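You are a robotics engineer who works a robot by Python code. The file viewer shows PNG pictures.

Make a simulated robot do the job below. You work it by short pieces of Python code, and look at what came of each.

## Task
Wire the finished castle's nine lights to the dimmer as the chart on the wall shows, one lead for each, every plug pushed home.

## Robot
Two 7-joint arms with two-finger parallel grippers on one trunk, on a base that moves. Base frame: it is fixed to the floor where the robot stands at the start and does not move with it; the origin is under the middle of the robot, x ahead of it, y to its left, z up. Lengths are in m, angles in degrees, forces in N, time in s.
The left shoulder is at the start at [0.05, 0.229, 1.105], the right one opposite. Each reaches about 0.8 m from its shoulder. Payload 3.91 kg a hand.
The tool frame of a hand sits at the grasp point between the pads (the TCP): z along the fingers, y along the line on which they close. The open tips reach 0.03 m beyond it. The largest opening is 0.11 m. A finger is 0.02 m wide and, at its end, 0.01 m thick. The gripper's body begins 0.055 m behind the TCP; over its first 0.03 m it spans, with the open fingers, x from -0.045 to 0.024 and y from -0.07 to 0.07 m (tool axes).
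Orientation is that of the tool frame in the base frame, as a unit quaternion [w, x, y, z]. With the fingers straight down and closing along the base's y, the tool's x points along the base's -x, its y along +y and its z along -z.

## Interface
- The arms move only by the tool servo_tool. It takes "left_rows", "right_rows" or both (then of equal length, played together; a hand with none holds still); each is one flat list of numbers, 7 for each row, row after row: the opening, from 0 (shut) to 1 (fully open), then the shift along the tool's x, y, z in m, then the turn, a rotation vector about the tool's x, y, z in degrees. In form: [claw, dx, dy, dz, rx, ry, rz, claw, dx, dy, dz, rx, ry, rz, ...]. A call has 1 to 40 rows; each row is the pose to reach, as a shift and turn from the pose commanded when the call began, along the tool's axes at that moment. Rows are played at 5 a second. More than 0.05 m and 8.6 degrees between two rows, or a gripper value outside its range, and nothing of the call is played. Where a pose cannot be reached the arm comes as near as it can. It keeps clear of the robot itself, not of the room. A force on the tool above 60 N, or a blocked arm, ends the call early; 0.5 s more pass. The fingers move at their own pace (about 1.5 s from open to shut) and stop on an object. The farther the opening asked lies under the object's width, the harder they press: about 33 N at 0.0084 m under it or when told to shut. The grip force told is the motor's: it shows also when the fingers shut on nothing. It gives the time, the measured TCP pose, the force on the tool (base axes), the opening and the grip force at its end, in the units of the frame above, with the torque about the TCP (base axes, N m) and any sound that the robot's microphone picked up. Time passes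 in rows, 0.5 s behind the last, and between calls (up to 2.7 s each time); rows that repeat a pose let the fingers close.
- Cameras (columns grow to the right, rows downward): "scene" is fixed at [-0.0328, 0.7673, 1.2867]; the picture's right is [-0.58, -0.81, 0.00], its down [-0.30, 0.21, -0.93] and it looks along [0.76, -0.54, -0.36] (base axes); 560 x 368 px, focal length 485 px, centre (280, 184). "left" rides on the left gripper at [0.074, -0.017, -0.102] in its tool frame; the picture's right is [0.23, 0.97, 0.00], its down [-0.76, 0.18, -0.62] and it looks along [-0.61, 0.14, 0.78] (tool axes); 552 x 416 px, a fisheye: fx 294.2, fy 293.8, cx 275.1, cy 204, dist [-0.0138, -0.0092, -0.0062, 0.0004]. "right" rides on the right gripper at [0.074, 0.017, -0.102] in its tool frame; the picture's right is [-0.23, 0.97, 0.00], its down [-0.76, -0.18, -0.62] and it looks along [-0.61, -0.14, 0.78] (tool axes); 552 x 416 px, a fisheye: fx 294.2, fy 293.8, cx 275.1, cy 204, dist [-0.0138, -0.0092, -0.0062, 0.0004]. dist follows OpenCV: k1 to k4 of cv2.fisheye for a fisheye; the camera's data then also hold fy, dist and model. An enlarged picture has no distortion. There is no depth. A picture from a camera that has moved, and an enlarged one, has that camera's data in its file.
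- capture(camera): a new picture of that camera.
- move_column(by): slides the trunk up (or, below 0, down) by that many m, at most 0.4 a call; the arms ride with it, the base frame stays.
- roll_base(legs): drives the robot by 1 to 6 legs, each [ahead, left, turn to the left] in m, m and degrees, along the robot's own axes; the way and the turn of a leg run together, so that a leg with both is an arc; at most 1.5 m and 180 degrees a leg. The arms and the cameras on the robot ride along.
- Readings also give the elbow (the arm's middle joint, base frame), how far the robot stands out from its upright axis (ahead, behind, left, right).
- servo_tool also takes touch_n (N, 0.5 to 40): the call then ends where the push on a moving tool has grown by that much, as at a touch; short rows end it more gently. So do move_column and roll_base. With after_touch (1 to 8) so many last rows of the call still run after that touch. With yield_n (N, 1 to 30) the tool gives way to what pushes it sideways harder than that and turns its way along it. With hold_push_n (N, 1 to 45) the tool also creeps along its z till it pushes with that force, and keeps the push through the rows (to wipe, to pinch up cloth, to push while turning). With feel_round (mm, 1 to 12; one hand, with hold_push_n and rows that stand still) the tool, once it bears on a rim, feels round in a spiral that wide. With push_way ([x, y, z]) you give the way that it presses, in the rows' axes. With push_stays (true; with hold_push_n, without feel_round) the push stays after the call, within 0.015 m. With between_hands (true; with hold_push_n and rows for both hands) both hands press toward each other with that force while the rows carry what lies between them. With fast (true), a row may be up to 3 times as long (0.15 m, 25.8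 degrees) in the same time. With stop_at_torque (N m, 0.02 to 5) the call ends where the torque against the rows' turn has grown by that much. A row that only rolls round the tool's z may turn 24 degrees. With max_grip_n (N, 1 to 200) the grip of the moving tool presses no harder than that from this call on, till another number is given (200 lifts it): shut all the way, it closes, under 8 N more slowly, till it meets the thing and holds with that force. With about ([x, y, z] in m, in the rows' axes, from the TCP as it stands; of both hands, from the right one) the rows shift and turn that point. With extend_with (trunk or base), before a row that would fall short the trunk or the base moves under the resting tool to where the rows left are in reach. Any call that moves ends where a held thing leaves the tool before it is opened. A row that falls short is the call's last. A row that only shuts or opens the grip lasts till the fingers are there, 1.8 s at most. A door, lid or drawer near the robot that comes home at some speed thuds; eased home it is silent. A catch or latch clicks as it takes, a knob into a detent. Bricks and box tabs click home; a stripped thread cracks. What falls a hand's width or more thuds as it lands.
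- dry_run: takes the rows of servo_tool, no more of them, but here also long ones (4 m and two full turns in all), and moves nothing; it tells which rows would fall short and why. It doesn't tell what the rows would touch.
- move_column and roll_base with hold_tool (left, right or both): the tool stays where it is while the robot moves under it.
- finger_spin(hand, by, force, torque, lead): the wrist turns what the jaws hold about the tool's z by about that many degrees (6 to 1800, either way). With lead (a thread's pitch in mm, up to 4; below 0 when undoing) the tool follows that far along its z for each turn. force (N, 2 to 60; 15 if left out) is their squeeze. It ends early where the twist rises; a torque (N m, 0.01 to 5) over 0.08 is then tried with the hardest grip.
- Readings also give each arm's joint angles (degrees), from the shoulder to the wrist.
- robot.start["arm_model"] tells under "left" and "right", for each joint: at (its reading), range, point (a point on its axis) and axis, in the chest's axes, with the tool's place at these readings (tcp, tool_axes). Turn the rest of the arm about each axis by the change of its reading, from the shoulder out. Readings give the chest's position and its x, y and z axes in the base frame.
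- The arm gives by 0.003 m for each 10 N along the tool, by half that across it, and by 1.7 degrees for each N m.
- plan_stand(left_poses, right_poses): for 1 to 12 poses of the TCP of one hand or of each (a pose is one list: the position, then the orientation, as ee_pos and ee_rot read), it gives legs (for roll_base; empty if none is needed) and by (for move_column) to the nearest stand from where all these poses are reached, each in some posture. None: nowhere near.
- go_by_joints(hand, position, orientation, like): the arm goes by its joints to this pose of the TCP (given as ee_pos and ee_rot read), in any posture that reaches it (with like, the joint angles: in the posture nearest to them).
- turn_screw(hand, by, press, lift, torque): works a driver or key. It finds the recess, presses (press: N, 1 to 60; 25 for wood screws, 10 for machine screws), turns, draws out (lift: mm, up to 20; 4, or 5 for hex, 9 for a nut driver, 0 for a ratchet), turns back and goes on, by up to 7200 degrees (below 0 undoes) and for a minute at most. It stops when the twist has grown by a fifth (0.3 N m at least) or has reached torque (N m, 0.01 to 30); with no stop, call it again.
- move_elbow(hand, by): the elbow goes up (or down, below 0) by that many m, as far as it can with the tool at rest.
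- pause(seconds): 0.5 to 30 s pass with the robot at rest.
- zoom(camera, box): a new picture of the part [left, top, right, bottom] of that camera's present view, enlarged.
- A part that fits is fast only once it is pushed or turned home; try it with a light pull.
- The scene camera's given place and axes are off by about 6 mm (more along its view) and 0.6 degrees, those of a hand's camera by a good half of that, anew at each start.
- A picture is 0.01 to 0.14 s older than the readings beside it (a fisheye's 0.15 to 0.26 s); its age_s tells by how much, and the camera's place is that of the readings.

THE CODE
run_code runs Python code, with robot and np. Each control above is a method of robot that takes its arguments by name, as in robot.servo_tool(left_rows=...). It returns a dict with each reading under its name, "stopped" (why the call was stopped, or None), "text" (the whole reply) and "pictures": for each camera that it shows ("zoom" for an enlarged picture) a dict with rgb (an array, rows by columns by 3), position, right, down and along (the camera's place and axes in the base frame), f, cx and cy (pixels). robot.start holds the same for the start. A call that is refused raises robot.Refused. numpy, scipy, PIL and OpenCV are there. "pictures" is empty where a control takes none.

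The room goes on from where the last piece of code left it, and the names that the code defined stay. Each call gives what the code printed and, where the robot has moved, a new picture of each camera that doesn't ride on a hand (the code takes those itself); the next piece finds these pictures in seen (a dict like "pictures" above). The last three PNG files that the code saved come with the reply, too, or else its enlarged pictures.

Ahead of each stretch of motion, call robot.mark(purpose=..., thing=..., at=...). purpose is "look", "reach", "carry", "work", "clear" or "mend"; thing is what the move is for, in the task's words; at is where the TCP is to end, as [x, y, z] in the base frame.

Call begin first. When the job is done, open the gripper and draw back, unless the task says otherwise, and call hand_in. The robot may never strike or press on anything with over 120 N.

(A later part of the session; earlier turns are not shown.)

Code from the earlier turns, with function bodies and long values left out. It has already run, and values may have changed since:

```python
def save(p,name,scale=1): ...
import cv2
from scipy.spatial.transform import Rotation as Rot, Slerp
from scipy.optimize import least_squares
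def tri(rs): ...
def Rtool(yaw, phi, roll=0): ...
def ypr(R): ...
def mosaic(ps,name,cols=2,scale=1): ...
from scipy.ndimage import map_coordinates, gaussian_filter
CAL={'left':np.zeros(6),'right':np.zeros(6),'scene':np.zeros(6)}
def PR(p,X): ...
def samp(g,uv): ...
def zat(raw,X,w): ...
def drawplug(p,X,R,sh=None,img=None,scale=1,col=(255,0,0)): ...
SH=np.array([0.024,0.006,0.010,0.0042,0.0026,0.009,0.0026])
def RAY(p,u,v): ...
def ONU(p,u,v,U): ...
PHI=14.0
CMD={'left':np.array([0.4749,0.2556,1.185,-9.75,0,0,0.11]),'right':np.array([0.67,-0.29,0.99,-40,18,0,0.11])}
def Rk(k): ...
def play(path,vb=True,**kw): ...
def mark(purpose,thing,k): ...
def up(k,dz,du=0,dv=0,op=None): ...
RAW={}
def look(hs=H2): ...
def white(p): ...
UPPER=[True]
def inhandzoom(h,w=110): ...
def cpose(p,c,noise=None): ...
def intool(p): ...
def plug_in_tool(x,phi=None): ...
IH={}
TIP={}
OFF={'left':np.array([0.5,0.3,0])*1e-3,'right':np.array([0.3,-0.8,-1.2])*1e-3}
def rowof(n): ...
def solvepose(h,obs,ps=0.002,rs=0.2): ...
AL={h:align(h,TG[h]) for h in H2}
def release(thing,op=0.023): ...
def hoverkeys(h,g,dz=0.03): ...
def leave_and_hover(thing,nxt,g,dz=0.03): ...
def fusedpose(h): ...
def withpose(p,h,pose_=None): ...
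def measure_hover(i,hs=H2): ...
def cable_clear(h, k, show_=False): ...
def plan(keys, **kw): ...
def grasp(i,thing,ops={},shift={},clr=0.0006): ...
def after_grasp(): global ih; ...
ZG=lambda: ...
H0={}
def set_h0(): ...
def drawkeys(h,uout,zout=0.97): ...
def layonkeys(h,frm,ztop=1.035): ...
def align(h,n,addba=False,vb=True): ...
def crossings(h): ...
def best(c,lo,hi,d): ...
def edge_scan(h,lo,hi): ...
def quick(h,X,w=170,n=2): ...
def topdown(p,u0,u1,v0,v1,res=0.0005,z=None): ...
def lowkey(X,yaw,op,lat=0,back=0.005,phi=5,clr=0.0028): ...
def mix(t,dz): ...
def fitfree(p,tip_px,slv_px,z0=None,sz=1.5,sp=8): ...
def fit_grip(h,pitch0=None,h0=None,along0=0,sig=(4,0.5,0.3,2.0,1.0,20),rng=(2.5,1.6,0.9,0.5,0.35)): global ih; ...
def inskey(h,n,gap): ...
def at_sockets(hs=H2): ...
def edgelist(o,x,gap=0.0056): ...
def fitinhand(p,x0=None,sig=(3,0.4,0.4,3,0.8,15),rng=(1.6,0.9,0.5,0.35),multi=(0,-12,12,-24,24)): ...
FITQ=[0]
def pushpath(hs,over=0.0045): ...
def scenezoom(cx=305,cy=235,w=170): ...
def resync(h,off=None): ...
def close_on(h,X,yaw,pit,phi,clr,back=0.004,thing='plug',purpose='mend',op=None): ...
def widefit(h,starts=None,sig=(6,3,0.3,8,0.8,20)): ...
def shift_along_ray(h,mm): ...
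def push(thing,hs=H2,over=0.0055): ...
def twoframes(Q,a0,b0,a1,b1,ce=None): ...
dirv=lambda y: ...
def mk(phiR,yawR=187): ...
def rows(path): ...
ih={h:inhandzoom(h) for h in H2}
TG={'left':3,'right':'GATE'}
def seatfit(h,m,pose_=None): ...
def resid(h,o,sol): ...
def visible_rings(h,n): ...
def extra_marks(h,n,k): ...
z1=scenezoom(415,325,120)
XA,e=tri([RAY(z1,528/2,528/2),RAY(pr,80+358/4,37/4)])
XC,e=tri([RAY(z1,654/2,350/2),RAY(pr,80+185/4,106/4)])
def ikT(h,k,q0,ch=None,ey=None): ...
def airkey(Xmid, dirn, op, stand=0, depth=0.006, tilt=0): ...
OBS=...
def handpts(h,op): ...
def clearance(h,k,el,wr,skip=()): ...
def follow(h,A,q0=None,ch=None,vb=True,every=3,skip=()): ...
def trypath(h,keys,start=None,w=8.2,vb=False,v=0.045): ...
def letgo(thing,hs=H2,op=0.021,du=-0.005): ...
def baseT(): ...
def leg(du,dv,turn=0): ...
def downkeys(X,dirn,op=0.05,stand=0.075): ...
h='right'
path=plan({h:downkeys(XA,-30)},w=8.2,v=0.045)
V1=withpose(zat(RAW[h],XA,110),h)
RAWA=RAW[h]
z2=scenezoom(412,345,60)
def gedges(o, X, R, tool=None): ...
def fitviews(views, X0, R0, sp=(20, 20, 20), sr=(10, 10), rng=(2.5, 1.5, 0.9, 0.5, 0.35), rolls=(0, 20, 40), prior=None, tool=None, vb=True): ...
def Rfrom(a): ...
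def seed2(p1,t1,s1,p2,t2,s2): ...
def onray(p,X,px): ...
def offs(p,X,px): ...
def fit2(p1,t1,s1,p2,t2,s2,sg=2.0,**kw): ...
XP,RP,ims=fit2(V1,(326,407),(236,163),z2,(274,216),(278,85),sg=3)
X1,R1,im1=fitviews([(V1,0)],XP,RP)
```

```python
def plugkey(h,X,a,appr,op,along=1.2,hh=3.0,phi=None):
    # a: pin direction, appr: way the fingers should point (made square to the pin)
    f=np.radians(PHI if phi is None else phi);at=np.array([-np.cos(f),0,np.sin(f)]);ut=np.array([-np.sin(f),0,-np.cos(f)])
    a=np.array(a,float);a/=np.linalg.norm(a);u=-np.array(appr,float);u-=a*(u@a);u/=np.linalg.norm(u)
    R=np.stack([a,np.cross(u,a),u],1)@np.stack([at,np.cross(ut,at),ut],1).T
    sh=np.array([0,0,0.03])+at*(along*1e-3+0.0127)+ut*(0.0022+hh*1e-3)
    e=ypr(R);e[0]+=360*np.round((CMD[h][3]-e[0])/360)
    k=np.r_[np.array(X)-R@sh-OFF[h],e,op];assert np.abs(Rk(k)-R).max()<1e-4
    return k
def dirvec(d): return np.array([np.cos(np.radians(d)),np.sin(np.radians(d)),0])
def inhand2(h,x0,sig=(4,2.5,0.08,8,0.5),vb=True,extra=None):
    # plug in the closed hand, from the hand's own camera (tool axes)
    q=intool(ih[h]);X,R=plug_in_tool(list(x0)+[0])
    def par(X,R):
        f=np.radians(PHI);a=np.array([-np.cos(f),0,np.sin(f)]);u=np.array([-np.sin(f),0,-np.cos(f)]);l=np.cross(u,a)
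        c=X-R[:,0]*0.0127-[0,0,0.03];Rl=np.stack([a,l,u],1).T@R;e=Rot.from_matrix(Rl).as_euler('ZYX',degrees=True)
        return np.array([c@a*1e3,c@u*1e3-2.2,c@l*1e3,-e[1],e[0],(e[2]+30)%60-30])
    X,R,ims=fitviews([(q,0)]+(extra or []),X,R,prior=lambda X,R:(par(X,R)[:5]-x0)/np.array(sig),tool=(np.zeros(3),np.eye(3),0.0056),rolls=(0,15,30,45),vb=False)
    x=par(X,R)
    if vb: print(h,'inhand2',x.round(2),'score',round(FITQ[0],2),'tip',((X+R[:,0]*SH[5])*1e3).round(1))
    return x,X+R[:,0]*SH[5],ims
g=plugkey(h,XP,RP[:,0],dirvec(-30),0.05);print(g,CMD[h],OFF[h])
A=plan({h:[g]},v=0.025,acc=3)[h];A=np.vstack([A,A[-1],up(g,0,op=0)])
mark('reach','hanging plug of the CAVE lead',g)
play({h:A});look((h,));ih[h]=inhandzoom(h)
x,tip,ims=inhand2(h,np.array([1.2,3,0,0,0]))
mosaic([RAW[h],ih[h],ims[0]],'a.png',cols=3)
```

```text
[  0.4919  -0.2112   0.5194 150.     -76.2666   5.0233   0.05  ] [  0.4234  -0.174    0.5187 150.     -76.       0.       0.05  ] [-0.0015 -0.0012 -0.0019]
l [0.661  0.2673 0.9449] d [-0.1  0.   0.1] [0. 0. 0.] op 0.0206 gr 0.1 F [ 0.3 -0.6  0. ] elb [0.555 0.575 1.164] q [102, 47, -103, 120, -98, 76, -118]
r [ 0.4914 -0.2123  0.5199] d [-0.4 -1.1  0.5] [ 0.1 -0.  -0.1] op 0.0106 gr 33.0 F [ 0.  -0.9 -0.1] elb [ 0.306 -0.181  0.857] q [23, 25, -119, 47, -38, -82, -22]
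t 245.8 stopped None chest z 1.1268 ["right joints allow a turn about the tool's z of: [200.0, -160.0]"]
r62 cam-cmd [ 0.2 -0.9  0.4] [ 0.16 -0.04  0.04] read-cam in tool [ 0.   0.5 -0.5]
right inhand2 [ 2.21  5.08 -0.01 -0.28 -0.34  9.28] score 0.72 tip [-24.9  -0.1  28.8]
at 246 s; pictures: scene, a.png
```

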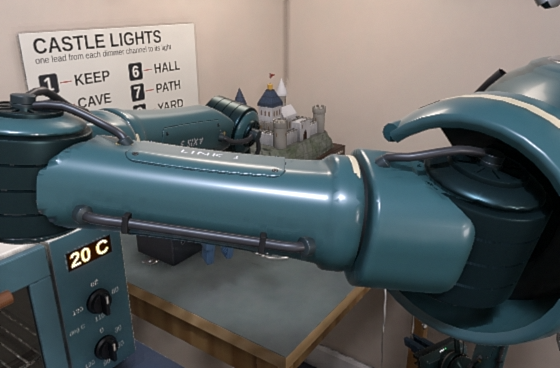

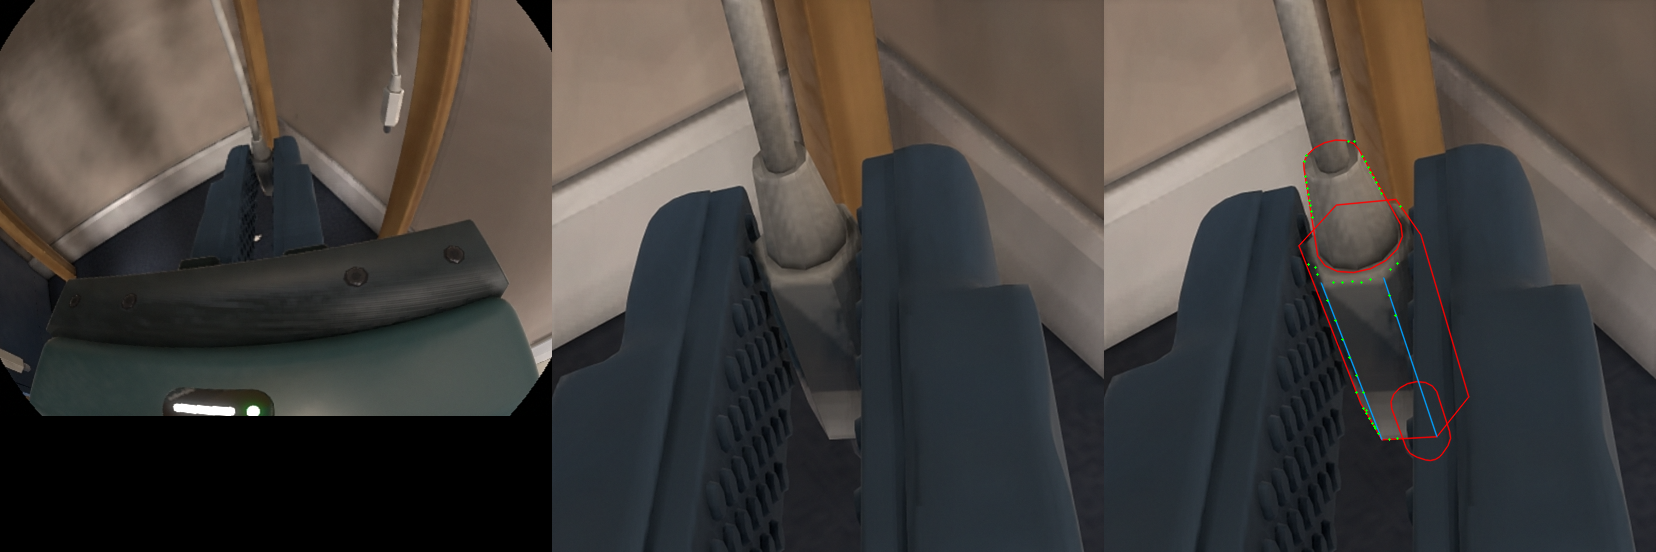

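```python
IH[h]=x.copy();TIP[h]=tip;H0[h]=x[1];TG[h]=2
pre=inskey(h,2,0.008);print(pre)
c=CMD[h]
kR=[np.r_[0.44,-0.225,0.58,148,-68,2,0],np.r_[0.415,-0.265,0.70,136,-49,0,0],np.r_[0.425,-0.285,0.82,118,-31,0,0],np.r_[0.52,-0.22,0.93,80,-4,0,0],np.r_[0.64,0.0,0.97,35,10,0,0],np.r_[pre[:3]+[-0.03,-0.004,0.028],3,pre[4],0,0],pre]
path=plan({h:kR},w=8.2,v=0.045);n=len(path[h])
pl=plan({'left':[np.r_[0.605,0.315,1.0,-10,14,0,0.0206]]},v=0.02)['left'];path['left']=np.vstack([pl]+[pl[-1]]*(n-len(pl)))
follow(h,path[h],vb=False);follow('left',pl,vb=False)
t=robot.dry_run(**rows(path))['text'];print(n,t)
if 'every row' in t:
    mark('carry','CAVE lead to channel 2',pre);play(path);at_sockets((h,))
    x,tip,ims=inhand2(h,np.r_[IH[h][:2],0,IH[h][3],0]);look(('left',));mosaic([RAW['left'],ims[0]],'b.png')
```

```text
[ 0.7868  0.1546  0.8824  0.     14.2834  0.      0.    ]
worst (np.float64(0.024), 'boxes', 0, 27)
worst (np.float64(0.041), 'oven', 8, 4)
28 every row is in reach
l [0.6062 0.3147 0.9999] d [ 1.2 -0.3 -0.1] [-0.3 -0.1 -0. ] op 0.0206 gr 0.1 F [ 0.9 -0.2 -0.2] elb [0.513 0.624 1.185] q [110, 58, -98, 134, -90, 85, -105]
r [0.785  0.1574 0.8811] d [-1.8  2.8 -1.3] [ 0.1 -0.   0.2] op 0.0106 gr 33.1 F [-0.2  0.2 -1.3] elb [ 0.529 -0.061  1.085] q [82, -4, -90, 55, 72, -77, 51]
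t 254.7 stopped None chest z 1.1276 ["left joints allow a turn about the tool's z of: [60.0, -270.0]", "right joints allow a turn about the tool's z of: [120.0, -220.0]"]
r63 cam-cmd [ 0.   1.3 -2.6] [ 0.11 -0.11  0.14] read-cam in tool [ 1.4  1.5 -1.7]
right 2 marks 3 maxres 0.5 tip-socket mm [-8.38  2.69 -1.57] axis yaw/pitch [ 0.2 -0.8] inhand [ 2.   5.1 -0.  -1.   0.2  9.7] OFF [-0.4  2.1 -2.5] vs readings [ 0.5  0.  -0.2]
right inhand2 [ 2.07  5.05 -0.   -1.13  0.18 10.35] score 0.76 tip [-24.7   0.1  29.1]
l64 cam-cmd [0.9 0.4 1.5] [-0.2   0.03 -0.1 ] read-cam in tool [-0.  -0.7  1.6]
at 257 s; pictures: scene, a.png, b.png
```

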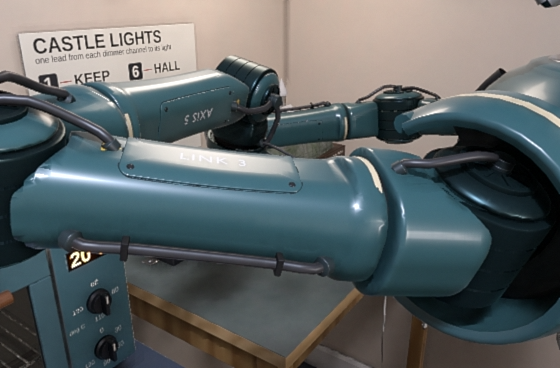

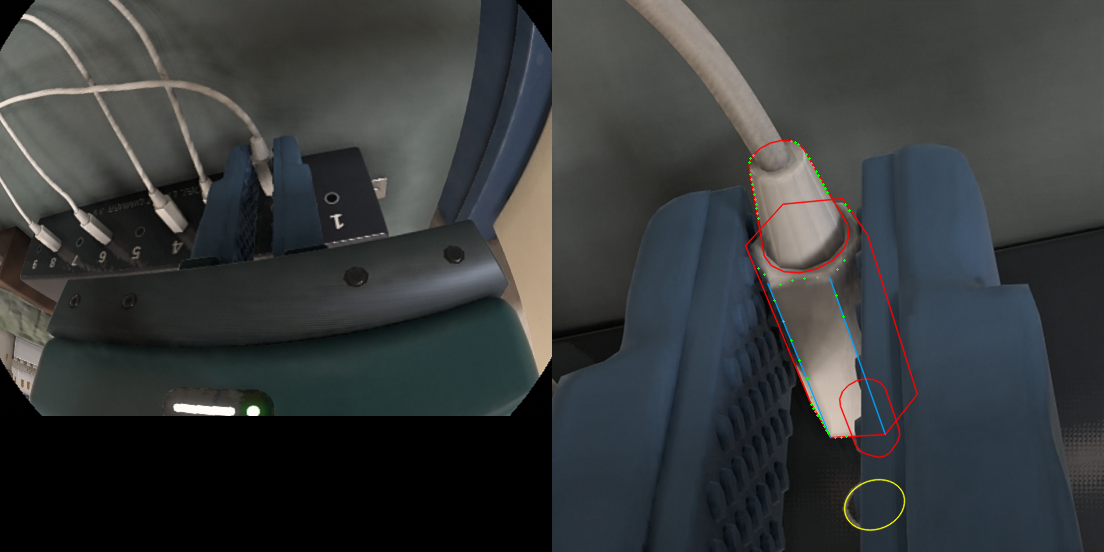

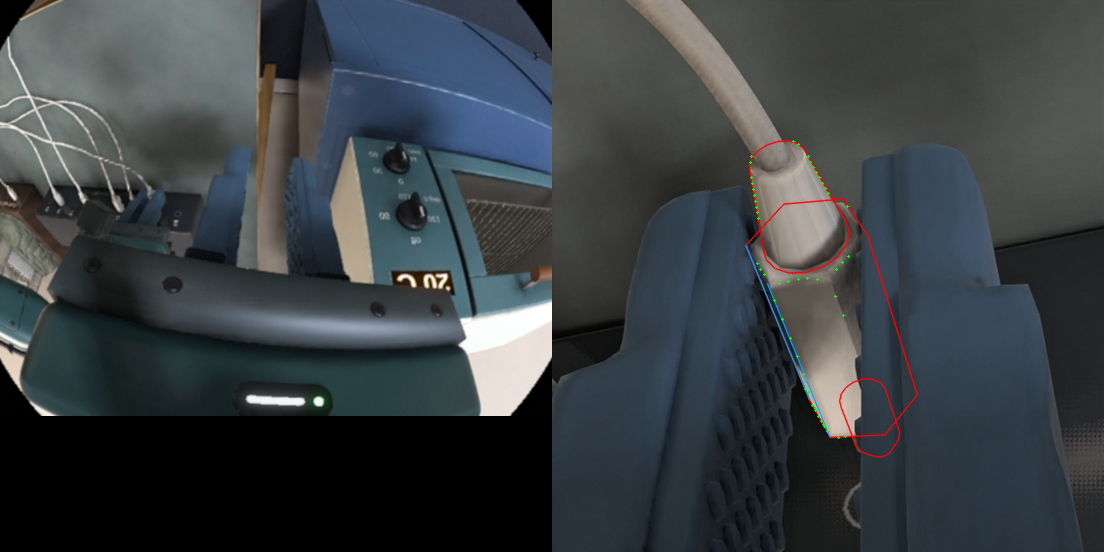

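```python
def lineup(thing,hs,gap=0.0035):
    pp=pushpath(hs);path={}
    for h in hs:
        k=pp[h][0].copy();k[0]+=(-AL[h][0][0]-gap)-max(0.001,-AL[h][0][0]-0.004);path[h]=np.array([k])
    mark('carry',thing,path[hs[-1]][-1]);play(path,vb=False);at_sockets(hs)
lineup('CAVE lead to channel 2',(h,))
if np.abs(AL[h][0][1:]).max()<0.0015: push('CAVE lead to channel 2',(h,),over=0.006)
```

```text
r65 cam-cmd [-0.6  0.4 -2.9] [ 0.14  0.03 -0.06] read-cam in tool [-0.7 -1.1 -0.1]
right 2 marks 3 maxres 0.2 tip-socket mm [-3.14 -1.94 -0.  ] axis yaw/pitch [ 0.3 -0.1] inhand [ 2.   5.1 -0.  -1.1  0.1  9.6] OFF [-0.   0.1 -2.6] vs readings [0.2 0.2 0.6]
at 258 s; pictures: scene, a.png
```

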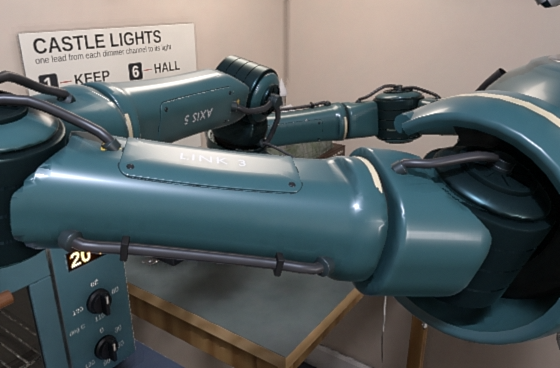

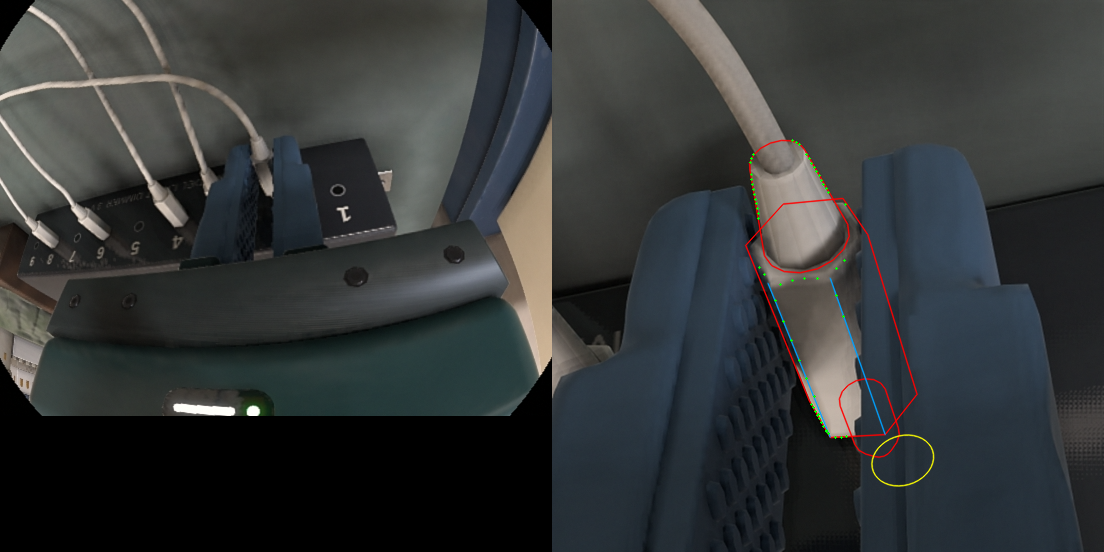

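```python
def pushpath(hs,over=0.0045):
    path={}
    for h in hs:
        d,ax=AL[h][:2];k=CMD[h].copy();R0=Rk(k)
        if abs(ax[2])>0.012:k[4]-=np.degrees(ax[2])*0.8
        if abs(ax[1])>0.015:k[3]-=np.degrees(ax[1])*0.8
        k[:3]+=(R0-Rk(k))@TIP[h];k[1]-=d[1];k[2]-=d[2];tot=-d[0]+SH[5]+over
        us=[max(0.0005,-d[0]-0.004),-d[0]-0.0008,-d[0]+0.003,-d[0]+0.007,-d[0]+0.0105,tot,tot]
        path[h]=np.array([up(k,0,du=u) for u in us])
    return path
push('CAVE lead to channel 2',(h,),over=0.006)
```

```text
l [0.6049 0.3141 1.001 ] d [-0.1 -0.9  1. ] [-0.3  0.1 -0. ] op 0.0206 gr 0.1 F [0.1 0.2 0.3] elb [0.513 0.624 1.185] q [110, 58, -98, 134, -90, 85, -105]
r [0.803  0.1549 0.8838] d [-6.5  1.1  0.2] [ 0.1 -0.9 -0. ] op 0.0105 gr 33.5 F [-11.8  -2.7  -1.9] elb [ 0.53  -0.039  1.088] q [82, -8, -89, 46, 73, -77, 46]
t 259.6 stopped None chest z 1.1268 ["right joints allow a turn about the tool's z of: [130.0, -210.0]", 'heard: snap']
r66 cam-cmd [-5.9  0.6 -2.6] [ 0.08 -0.92 -0.1 ] read-cam in tool [-0.1  0.4 -2.9]
right 2 marks 3 maxres 0.3 tip-socket mm [ 8.92 -0.03 -0.02] axis yaw/pitch [ 0.2 -2. ] inhand [ 1.9  5.   0.  -2.3 -0.  11.8] OFF [-5.8  0.2 -1.7] vs readings [ 0.5 -0.7 -0.1]
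right depth mm 8.9
home
at 260 s; pictures: scene, a.png
```

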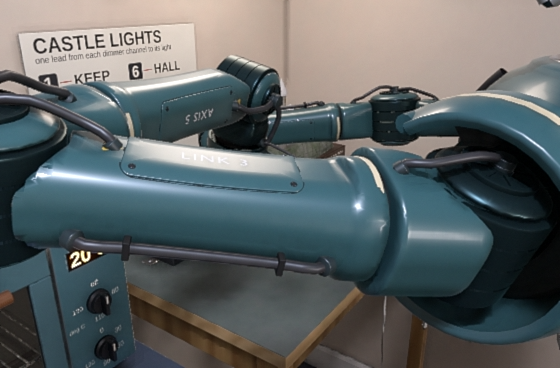

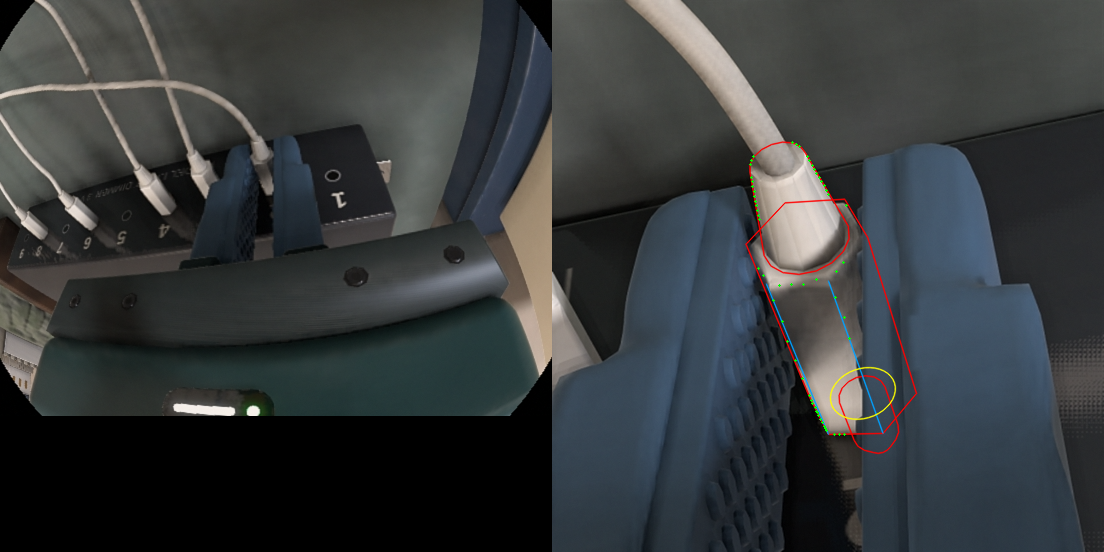

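```python
h='right'
letgo('CAVE lead in channel 2',(h,),du=-0.006)
c=CMD[h]
kR=[up(c,0.034,du=-0.008),np.r_[0.66,-0.03,0.96,35,10,0,0.05],np.r_[0.52,-0.25,0.93,85,-6,0,0.05],np.r_[0.42,-0.29,0.81,118,-33,0,0.05],np.r_[0.415,-0.27,0.65,134,-56,0,0.05],airkey(XC,-40,0.05,stand=0.07)]
path=plan({h:kR},w=8.2,v=0.045);follow(h,path[h],vb=False)
t=robot.dry_run(**rows(path))['text'];print(len(path[h]),t)
if 'every row' in t:
    mark('reach','hanging plug of the PATH lead',airkey(XC,-40,0.05));play(path)
    look((h,));withpose(RAW[h],h);OFF[h]=fusedpose(h)[0]-CMD[h][:3]
    V1=withpose(zat(RAW[h],XC,110),h);RAWC=RAW[h];z2=scenezoom(420,335,60)
    mosaic([RAW[h],V1,z2],'a.png',cols=3)
```

```text
released [(0.0206, [0.1, 0.5, 0.0])] []
worst (np.float64(0.009), 'boxes', 0, 0)
27 every row is in reach
l [0.607  0.315  1.0001] d [ 2.  -0.   0.1] [-0.3 -0.1 -0. ] op 0.0206 gr 0.1 F [-0.2 -0.3  0.7] elb [0.511 0.617 1.186] q [110, 58, -98, 134, -90, 85, -105]
r [ 0.4332 -0.2462  0.5245] d [ 0.3 -0.5  0.5] [-0.  0.  0.] op 0.0495 gr 0.1 F [ 0.4 -0.8 -0.3] elb [ 0.288 -0.201  0.863] q [21, 29, -120, 52, -31, -88, -13]
t 268.5 stopped None chest z 1.1275 ["right joints allow a turn about the tool's z of: [190.0, -170.0]"]
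r67 cam-cmd [ 1.2 -0.4 -1.1] [-0.05  0.14 -0.03] read-cam in tool [ 1.4  0.6 -1. ]
at 269 s; pictures: scene, a.png
```

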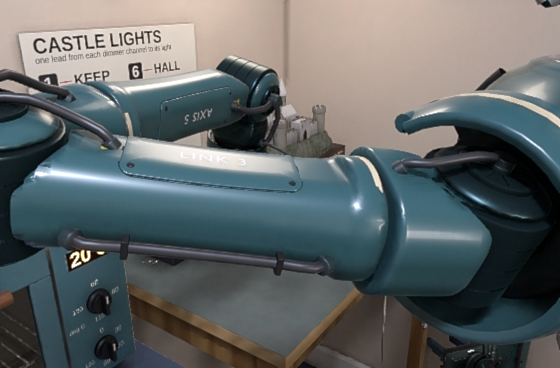

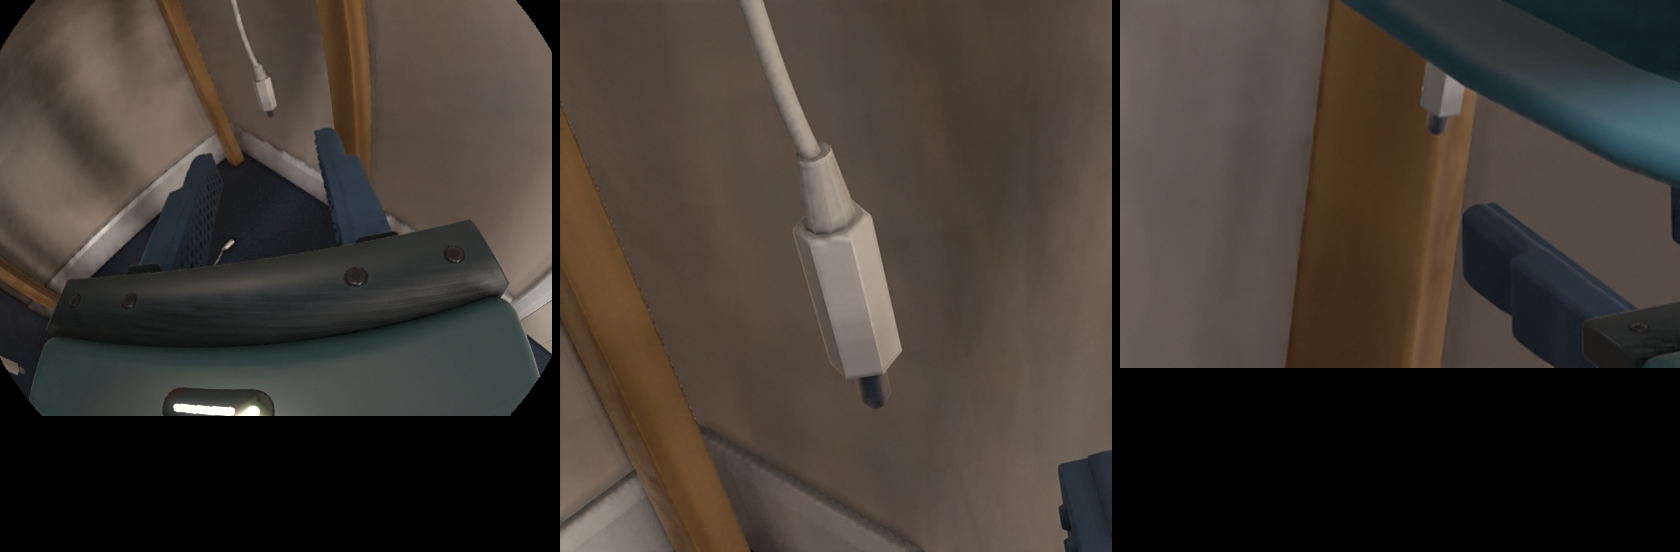

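```python
def fit1(p,t,s,a0=(0,0,-1),**kw):
    o,dt=RAY(p,*t);_,ds=RAY(p,*s);dt/=np.linalg.norm(dt);ds/=np.linalg.norm(ds)
    lam=np.linalg.lstsq(np.stack([dt,-ds],1),np.array(a0,float)*0.042,rcond=None)[0];a,b=o+lam[0]*dt,o+lam[1]*ds
    R=Rfrom(a-b);return fitviews([(p,0)],(a+b)/2+0.013*R[:,0],R,**kw)
XP,RP,ims=fit1(V1,(317,402),(254,152));print((XP-0.012*RP[:,0]-XC)*1e3)
V2=withpose(zat(RAW[h],XC,110),h);X2,R2,_=fitviews([(V2,0)],XP,RP);print('moved',(X2-XP)*1e3)
def takeair(h,X,R,dirn,thing,hh=2.5):
    g=plugkey(h,X,R[:,0],dirvec(dirn),CMD[h][6],hh=hh)
    A=plan({h:[g]},v=0.025,acc=3)[h];A=np.vstack([A,A[-1],up(g,0,op=0)])
    mark('reach',thing,g);play({h:A});look((h,));ih[h]=inhandzoom(h)
    x,tip,ims=inhand2(h,np.array([1.2,hh,0,0,0]));IH[h]=x.copy();TIP[h]=tip;H0[h]=x[1];return ims
if np.linalg.norm(X2-XP)<0.002 and FITQ[0]>0.55:
    ims+=takeair(h,(XP+X2)/2,RP,-40,'hanging plug of the PATH lead')
mosaic(ims,'a.png')
```

```text
score 0.55 shoulder [ 0.5165 -0.3168  0.4932] axis [-0.1    0.062 -0.993] offs [ 0. -0.]
[ 13.4832 -11.9863  -9.1902]
score 0.54 shoulder [ 0.5175 -0.3168  0.4942] axis [ 0.187 -0.118 -0.975] offs [0. 0.]
moved [ 0.9859 -0.0261  1.0315]
at 271 s; pictures: a.png
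```

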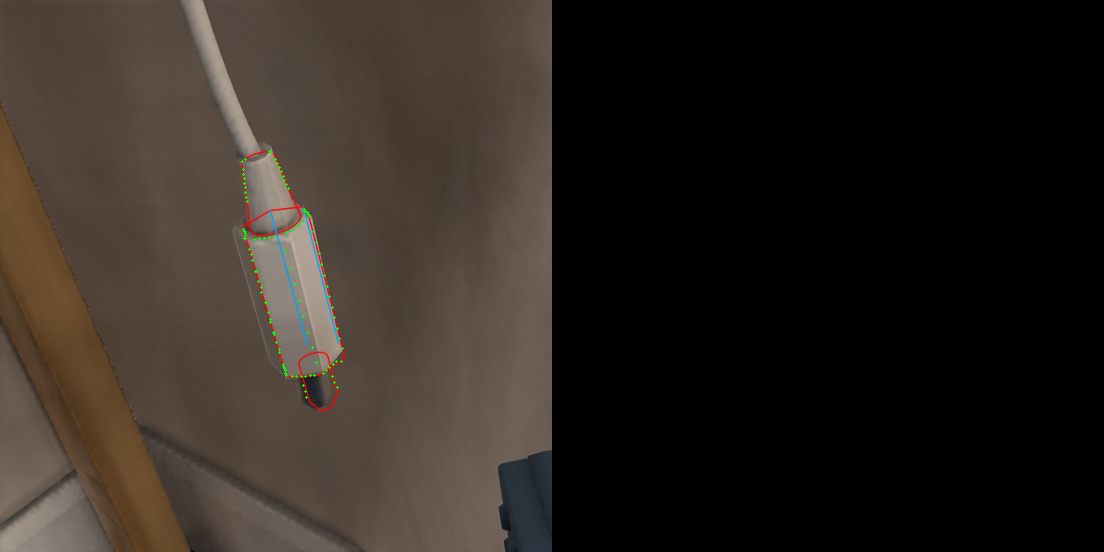

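```python
XP,RP,ims=fit2(V1,(317,402),(254,152),z1,(643/2,404/2),(663/2,283/2),sg=2.5,rng=(0.9,0.6,0.4,0.3),rolls=(0,10,20,30,40,50));print((XP-0.012*RP[:,0]-XC)*1e3)
X2,R2,i2=fit1(V2,(317,402),(254,152),rng=(0.9,0.6,0.4,0.3),rolls=(0,10,20,30,40,50));print((X2-XP)*1e3)
mosaic(ims+i2,'a.png',cols=3)
```

```text
len 0.0414 [0.1, 0.1] [1.0, 1.0]
score 0.67 shoulder [ 0.5067 -0.3089  0.5022] axis [ 0.033 -0.008 -0.999] offs [-0.  -0.   0.3  0.9]
[ 2.1141 -3.2964 -0.0494]
score 0.64 shoulder [ 0.5073 -0.3085  0.5018] axis [ 0.044 -0.009 -0.999] offs [-0. -0.]
[ 0.5951  0.3922 -0.4626]
at 271 s; pictures: a.png
```

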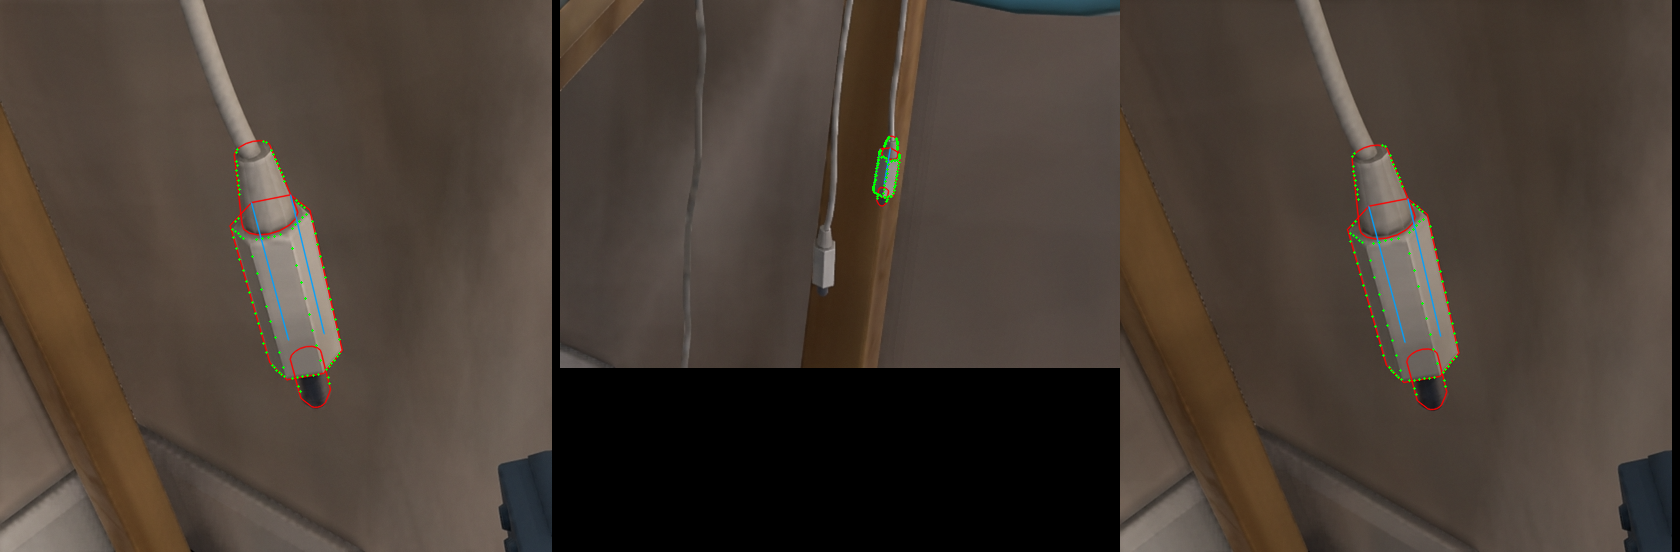

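```python
ims=takeair(h,(XP+X2)/2,RP,-40,'hanging plug of the PATH lead')
mosaic([RAW[h],ims[0]],'a.png')
```

```text
l [0.607  0.315  1.0002] d [ 2.  -0.   0.2] [-0.3 -0.1 -0. ] op 0.0206 gr 0.1 F [ 0.1 -0.4  0.3] elb [0.511 0.617 1.186] q [110, 58, -98, 134, -90, 85, -105]
r [ 0.4872 -0.2919  0.5249] d [0.4 0.5 1.8] [0.1 0.3 0.1] op 0.0105 gr 32.8 F [ 0.2  0.2 -0.4] elb [ 0.305 -0.192  0.864] q [23, 27, -119, 39, -32, -77, -9]
t 273.7 stopped None chest z 1.1275 ["right joints allow a turn about the tool's z of: [190.0, -170.0]"]
r68 cam-cmd [ 1.2 -1.5  0.6] [0.04 0.3  0.05] read-cam in tool [ 0.8 -1.  -2.1]
right inhand2 [ 1.92  2.62 -0.01 -1.51 -0.11  4.53] score 0.6 tip [-23.9  -0.1  31.6]
at 274 s; pictures: scene, a.png
```

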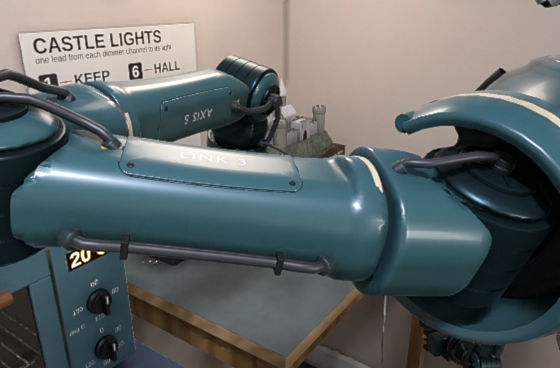

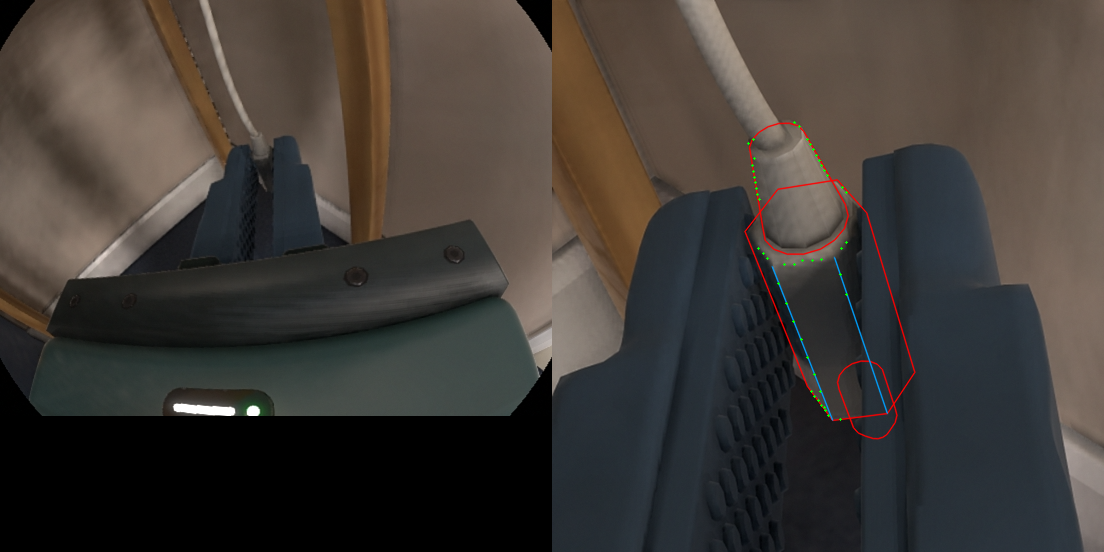

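```python
def carryup(h,n,first,thing,gap=0.006):
    TG[h]=n;pre=inskey(h,n,gap);vm=0.35*-0.22+0.65*pre[1]
    kR=first+[np.r_[0.425,-0.285,0.82,116,-31,0,0],np.r_[0.52,min(-0.22,pre[1]-0.04),0.93,78,-4,0,0],np.r_[0.66,vm,0.97,28,10,0,0],np.r_[pre[:3]+[-0.024,0,0.03],2,pre[4],0,0],pre]
    path=plan({h:kR},w=8.2,v=0.045,hold=1);follow(h,path[h],vb=False)
    t=robot.dry_run(**rows(path))['text'];print(len(path[h]),t)
    if 'every row' not in t: return False
    mark('carry',thing,pre);play(path);refit(h);return True
def refit(h):
    look((h,));ih[h]=inhandzoom(h);x,tip,ims=inhand2(h,np.r_[IH[h][:2],0,IH[h][3],0],sig=(3,1.0,0.08,4,0.5));IH[h]=x.copy();H0[h]=x[1]
    AL[h]=align(h,TG[h]);mosaic([RAW[h],AL[h][2]],'a.png')
carryup(h,7,[np.r_[0.44,-0.285,0.585,139,-68,0,0],np.r_[0.415,-0.285,0.70,131,-49,0,0]],'PATH lead to channel 7')
```

```text
worst (np.float64(0.022), 'boxes', 0, 25)
27 every row is in reach
l [0.607  0.315  1.0002] d [ 2.  -0.   0.2] [-0.3 -0.1 -0. ] op 0.0206 gr 0.0 F [ 0.   0.4 -0.6] elb [0.513 0.618 1.189] q [110, 58, -99, 134, -90, 85, -105]
r [ 0.787  -0.0005  0.8846] d [-1.3  0.1 -0. ] [ 0.2 -0.1  0.4] op 0.0105 gr 32.4 F [-0.1 -0.2  0. ] elb [ 0.501 -0.186  1.08 ] q [80, 20, -86, 71, 71, -76, 43]
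t 282.4 stopped None chest z 1.1288 ["right joints allow a turn about the tool's z of: [130.0, -210.0]"]
r69 cam-cmd [-0.2 -2.  -2. ] [ 0.16 -0.07  0.25] read-cam in tool [ 0.6  2.1 -2.2]
right inhand2 [ 1.67  2.54 -0.01 -1.76 -0.02  4.09] score 0.65 tip [-23.7  -0.   31.7]
right 7 marks 4 maxres 0.8 tip-socket mm [-7.12 -0.17 -0.02] axis yaw/pitch [ 0.2 -0. ] inhand [ 1.6  2.5 -0.  -1.5  0.1  4.6] OFF [-1.  -0.8 -1.2] vs readings [-0.3  0.2  0.2]
at 285 s; pictures: scene, a.png
```

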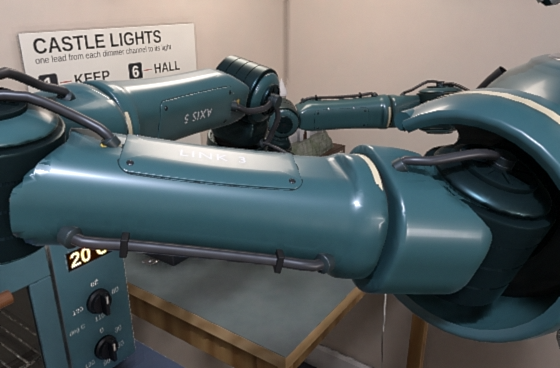

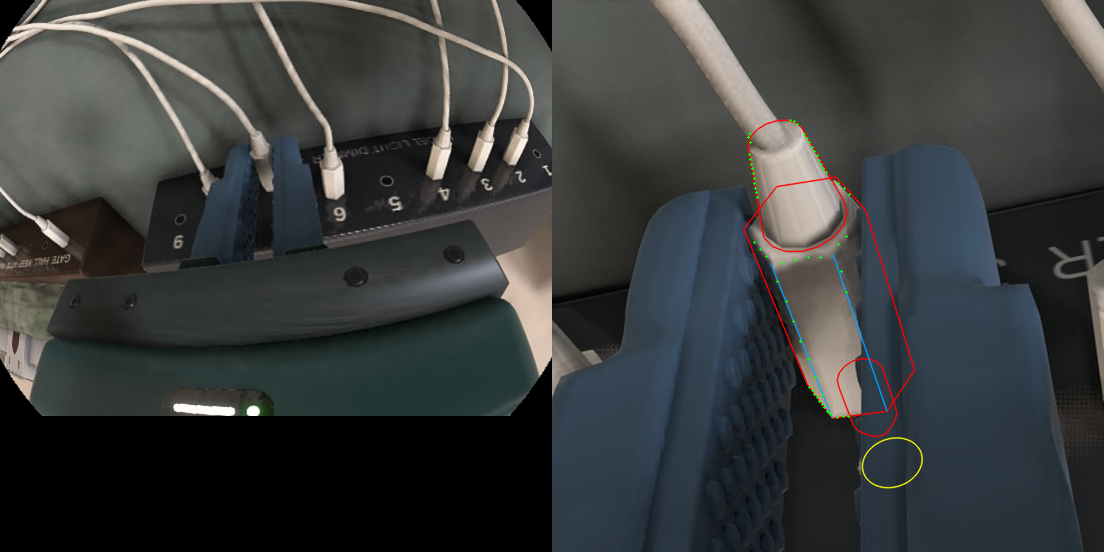

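```python
push('PATH lead to channel 7',(h,),over=0.006)
XD,e=tri([RAY(RAWA,80/2,530/2),RAY(RAWC,10,368)]);print(XD,e)
print(ONU(RAWA,80/2,530/2,0.512))
o,d=RAY(RAWA,80/2,530/2);print([ (o+d*(v-o[1])/d[1]).round(3) for v in (-0.03,-0.04,-0.05,-0.06)])
print(tri([RAY(RAWA,80/2,530/2),RAY(z1,245/2,850/2)]))
```

```text
l [0.6043 0.3152 1.001 ] d [-0.7  0.2  1. ] [-0.3  0.1 -0. ] op 0.0206 gr 0.1 F [ 0.6 -0.2  0.5] elb [0.513 0.618 1.189] q [110, 58, -99, 134, -90, 85, -105]
r [0.8028 0.     0.8846] d [-7.6  0.4 -0.1] [ 0.1 -0.9  0.3] op 0.0104 gr 33.0 F [-17.2   0.5   1.2] elb [ 0.505 -0.168  1.084] q [80, 16, -85, 63, 72, -76, 38]
t 286.4 stopped None chest z 1.1285 ["right joints allow a turn about the tool's z of: [140.0, -210.0]", 'heard: snap']
r70 cam-cmd [-5.9 -1.8 -0.8] [ 0.29 -1.2   0.38] read-cam in tool [ 1.5  2.3 -1.1]
right 7 marks 4 maxres 1.1 tip-socket mm [ 9.32 -0.04 -0.22] axis yaw/pitch [ 0.  -0.7] inhand [ 1.6  2.5 -0.  -1.6 -0.2  4.4] OFF [-6.4 -0.8 -1. ] vs readings [ 0.3 -0.1 -0.2]
right depth mm 9.1
home
[ 0.5054 -0.0191  0.4921] [2.5, 2.5]
[ 0.512  -0.0136  0.4903]
[array([ 0.492, -0.03 ,  0.504]), array([ 0.481, -0.04 ,  0.512]), array([ 0.469, -0.05 ,  0.521]), array([ 0.457, -0.06 ,  0.529])]
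(array([ 0.4985, -0.0433,  0.5219]), [19.8, 19.8])
at 288 s; pictures: scene, a.png
```

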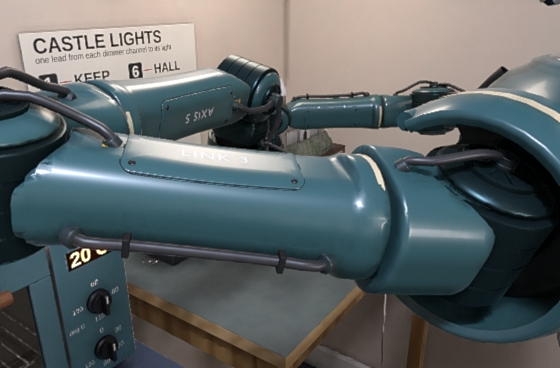

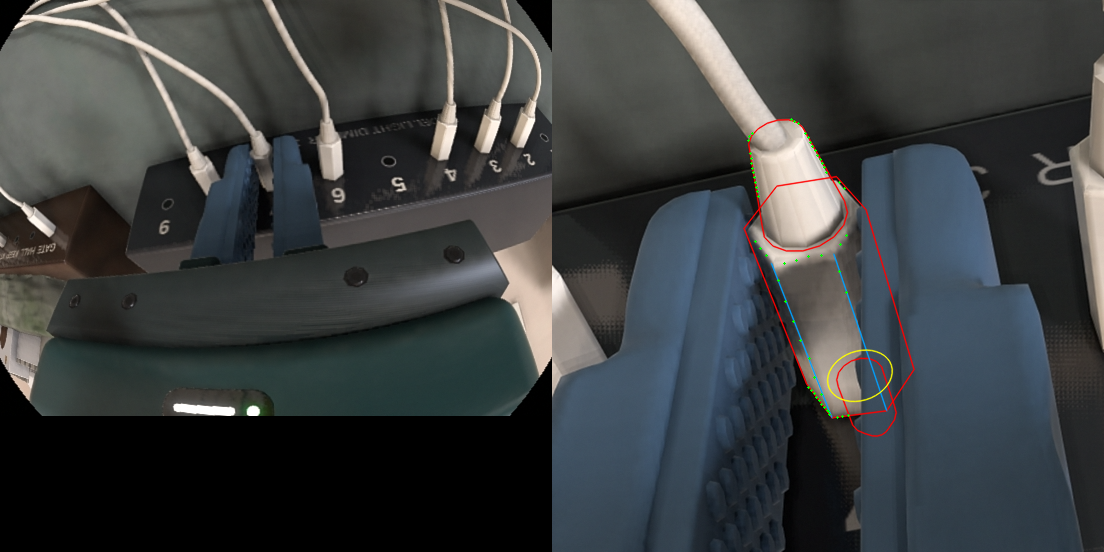

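```python
XD=np.array([0.505,-0.02,0.492])
c=up(CMD[h],0,du=-0.007,op=0.021)
for dirn in (10,22):
    kR=[up(c,0.034,du=-0.008),np.r_[0.67,-0.11,0.96,35,10,0,0.05],np.r_[0.52,-0.26,0.93,85,-6,0,0.05],np.r_[0.43,-0.27,0.81,125,-30,0,0.05],np.r_[0.43,-0.16,0.64,168,-46,0,0.05],airkey(XD,dirn,0.05,stand=0.07)]
    path=trypath(h,kR,c)
    follow(h,path[h][-8:],every=2,q0=[45,68,-126,115,-30,-78,-37])
```

```text
worst (np.float64(0.009), 'boxes', 0, 0)
30 right hand would fall short: row 27, 28, 29, 30 (row 27: the arm would meet the robot's body; short by 0.013 m and 3.0 degrees; no clear posture reaches the last pose from here; it does with the base 0.071 m ahead and 0.071 to the left and the trunk moved by -0.15; with extend_with the robot looks for a place from which the rows
0 [  0.43   -0.196   0.685 158.36  -41.136] [  53   70 -128  122  -24  -64  -54] 0.0 0.0 elb [ 0.26 -0.35  1.05] wr [ 0.31 -0.15  0.83] clear 0.091 top 11
2 [  0.429  -0.143   0.618 172.187 -49.321] [  42   54 -130  106  -42  -68  -46] 0.0 0.0 elb [ 0.3  -0.31  0.98] wr [ 0.29 -0.12  0.74] clear 0.112 top 11
4 [  0.423  -0.09    0.557 182.542 -61.679] [  30   38 -131   83  -58  -76  -35] 0.0 0.0 elb [ 0.3  -0.25  0.9 ] wr [ 0.26 -0.1   0.65] clear 0.162 apron 11
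6 [  0.415  -0.045   0.511 188.94  -73.523] [  18   22 -131   53  -66  -82  -23] 0.0 0.0 elb [ 0.28 -0.17  0.85] wr [ 0.23 -0.07  0.56] clear 0.178 top 15
7 [  0.413  -0.036   0.502 190.    -76.   ] [  15   18 -131   44  -67  -83  -19] 0.0 0.0 elb [ 0.27 -0.14  0.84] wr [ 0.23 -0.07  0.55] clear 0.188 top 15
worst (np.float64(0.091), 'top', 11, 0)
worst (np.float64(0.009), 'boxes', 0, 0)
31 right hand would fall short: row 28, 29, 30, 31 (row 28: the arm would meet the robot's body; short by 0.004 m and 1.0 degrees; no clear posture reaches the last pose from here; it does with the base 0.071 m ahead and 0.071 to the left and the trunk moved by -0.15; with extend_with the robot looks for a place from which the rows
0 [  0.43   -0.167   0.65  165.483 -44.697] [  48   61 -130  115  -33  -66  -49] 0.0 0.0 elb [ 0.29 -0.33  1.01] wr [ 0.3  -0.13  0.79] clear 0.097 top 11
2 [  0.429  -0.128   0.595 179.14  -53.281] [  39   49 -132   98  -50  -69  -41] 0.0 0.0 elb [ 0.31 -0.3   0.96] wr [ 0.28 -0.13  0.71] clear 0.128 top 11
4 [  0.424  -0.091   0.546 191.258 -63.945] [  31   37 -135   76  -65  -74  -30] 0.0 0.0 elb [ 0.31 -0.24  0.9 ] wr [ 0.26 -0.12  0.63] clear 0.164 top 15
6 [  0.42   -0.061   0.509 200.298 -73.914] [  21   24 -137   49  -75  -80  -17] 0.0 0.0 elb [ 0.29 -0.18  0.85] wr [ 0.25 -0.12  0.56] clear 0.17 top 15
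7 [  0.419  -0.055   0.502 202.    -76.   ] [  18   21 -137   41  -76  -81  -13] 0.0 0.0 elb [ 0.28 -0.16  0.84] wr [ 0.25 -0.12  0.55] clear 0.178 top 15
worst (np.float64(0.097), 'top', 11, 0)
at 293 s; pictures: scene
```

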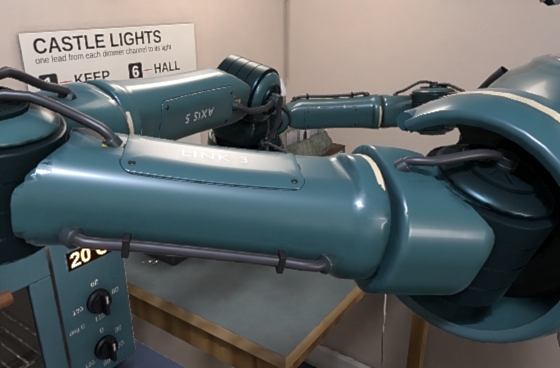

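```python
def airkey(Xmid,dirn,op,stand=0,depth=0.006,tilt=0,sgn=1):
    yaw=dirn+180*sgn;phi=-76+tilt;R=Rtool(yaw,phi);f=np.radians(PHI)
    a=np.array([-np.cos(f),0,np.sin(f)]);u=np.array([-np.sin(f),0,-np.cos(f)])
    c=np.array([0,0,0.03])+u*depth+a*0.0025
    return np.r_[np.array(Xmid)-R@(c+u*(-stand)),yaw,phi,0,op]
for dirn in (40,55):
    kR=[up(c,0.034,du=-0.008),np.r_[0.67,-0.11,0.96,35,10,0,0.05],np.r_[0.52,-0.26,0.93,85,-6,0,0.05],np.r_[0.43,-0.27,0.81,130,-30,0,0.05],np.r_[0.44,-0.18,0.62,185,-48,0,0.05],airkey(XD,dirn,0.05,stand=0.07),airkey(XD,dirn,0.05)]
    path=trypath(h,kR,c)
    follow(h,path[h][-8:],every=7,q0=[45,68,-126,115,-30,-78,-37])
```

```text
worst (np.float64(0.009), 'boxes', 0, 0)
35 right hand would fall short: row 33, 34, 35 (row 33: the arm would meet the robot's body; short by 0.005 m and 0.0 degrees; no clear posture reaches the last pose from here; it does with the base 0.071 m ahead and 0.071 to the left and the trunk moved by -0.15; with extend_with the robot looks for a place from which the rows are
0 [  0.439  -0.161   0.588 194.479 -54.003] [  47   51 -142   90  -67  -58  -30] 0.0 0.0 elb [ 0.32 -0.31  0.98] wr [ 0.29 -0.2   0.7 ] clear 0.119 top 11
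7 [  0.487  -0.035   0.502 220.    -76.   ] [  24   15 -144   27  -89  -73    2] 0.0 0.0 elb [ 0.32 -0.14  0.85] wr [ 0.35 -0.15  0.55] clear 0.139 apron 11
worst (np.float64(0.119), 'top', 11, 0)
worst (np.float64(0.009), 'boxes', 0, 0)
36 right hand would fall short: row 33, 34, 35, 36 (row 33: the arm is stretched; short by 0.006 m and 2.0 degrees; the last pose is in reach with the trunk moved by -0.1 m; with extend_with the robot looks for a place from which the rows are in reach)
0 [  0.443  -0.155   0.569 205.112 -58.166] [  45   46 -145   79  -80  -60  -21] 0.0 0.0 elb [ 0.33 -0.29  0.96] wr [ 0.3  -0.22  0.67] clear 0.121 apron 11
7 [  0.492  -0.039   0.502 235.    -76.   ] [  20   12 -137    7 -113  -76   17] 4.2 1.1 elb [ 0.3  -0.12  0.84] wr [ 0.38 -0.19  0.56] clear 0.123 apron 11
worst (np.float64(0.121), 'apron', 11, 0)
at 298 s; pictures: scene
```

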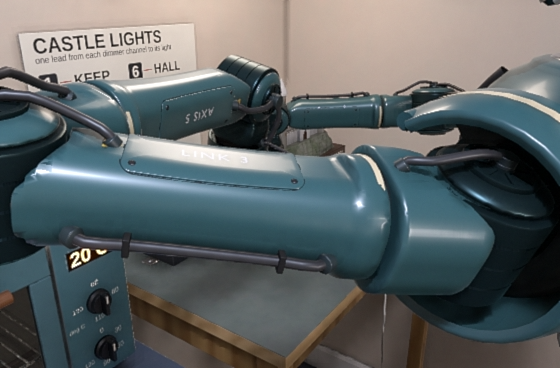

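```python
def plugkey2(h,X,a,dirn,op,phi,stand=0,hh=2.5,along=1.5,yaw_near=None):
    # grip made for a push with the hand leaning by phi
    f=np.radians(phi);sv=CMD[h][3]
    if yaw_near is not None: CMD[h][3]=yaw_near
    k=plugkey(h,np.array(X)-stand*dirvec(dirn),a,dirvec(dirn),op,along=along+1e3*(0.01*np.cos(f)-0.0097),hh=hh,phi=phi);CMD[h][3]=sv;return k
OFF[h]=np.zeros(3)
for dirn,ph in ((48,22),(55,24),(62,26)):
    kk=[plugkey2(h,XD+[0,0,-0.012],[0,0,-1],dirn,0.045,ph,stand=s_,yaw_near=200) for s_ in (0.07,0,-0.012)]
    kR=[up(c,0.034,du=-0.008),np.r_[0.67,-0.11,0.96,35,10,0,0.05],np.r_[0.52,-0.26,0.93,85,-6,0,0.05],np.r_[0.43,-0.27,0.81,130,-30,0,0.05],np.r_[0.44,-0.18,0.62,185,-48,0,0.05]]+kk
    path=trypath(h,kR,c);print(kk[1])
```

```text
worst (np.float64(0.009), 'boxes', 0, 0)
35 every row is in reach
[  0.4895  -0.0372   0.505  228.     -68.       0.       0.045 ]
worst (np.float64(0.009), 'boxes', 0, 0)
36 every row is in reach
[  0.492   -0.0386   0.5058 235.     -66.       0.       0.045 ]
worst (np.float64(0.009), 'boxes', 0, 0)
37 every row is in reach
[  0.4945  -0.0397   0.5066 242.     -64.       0.       0.045 ]
at 305 s; pictures: scene
```

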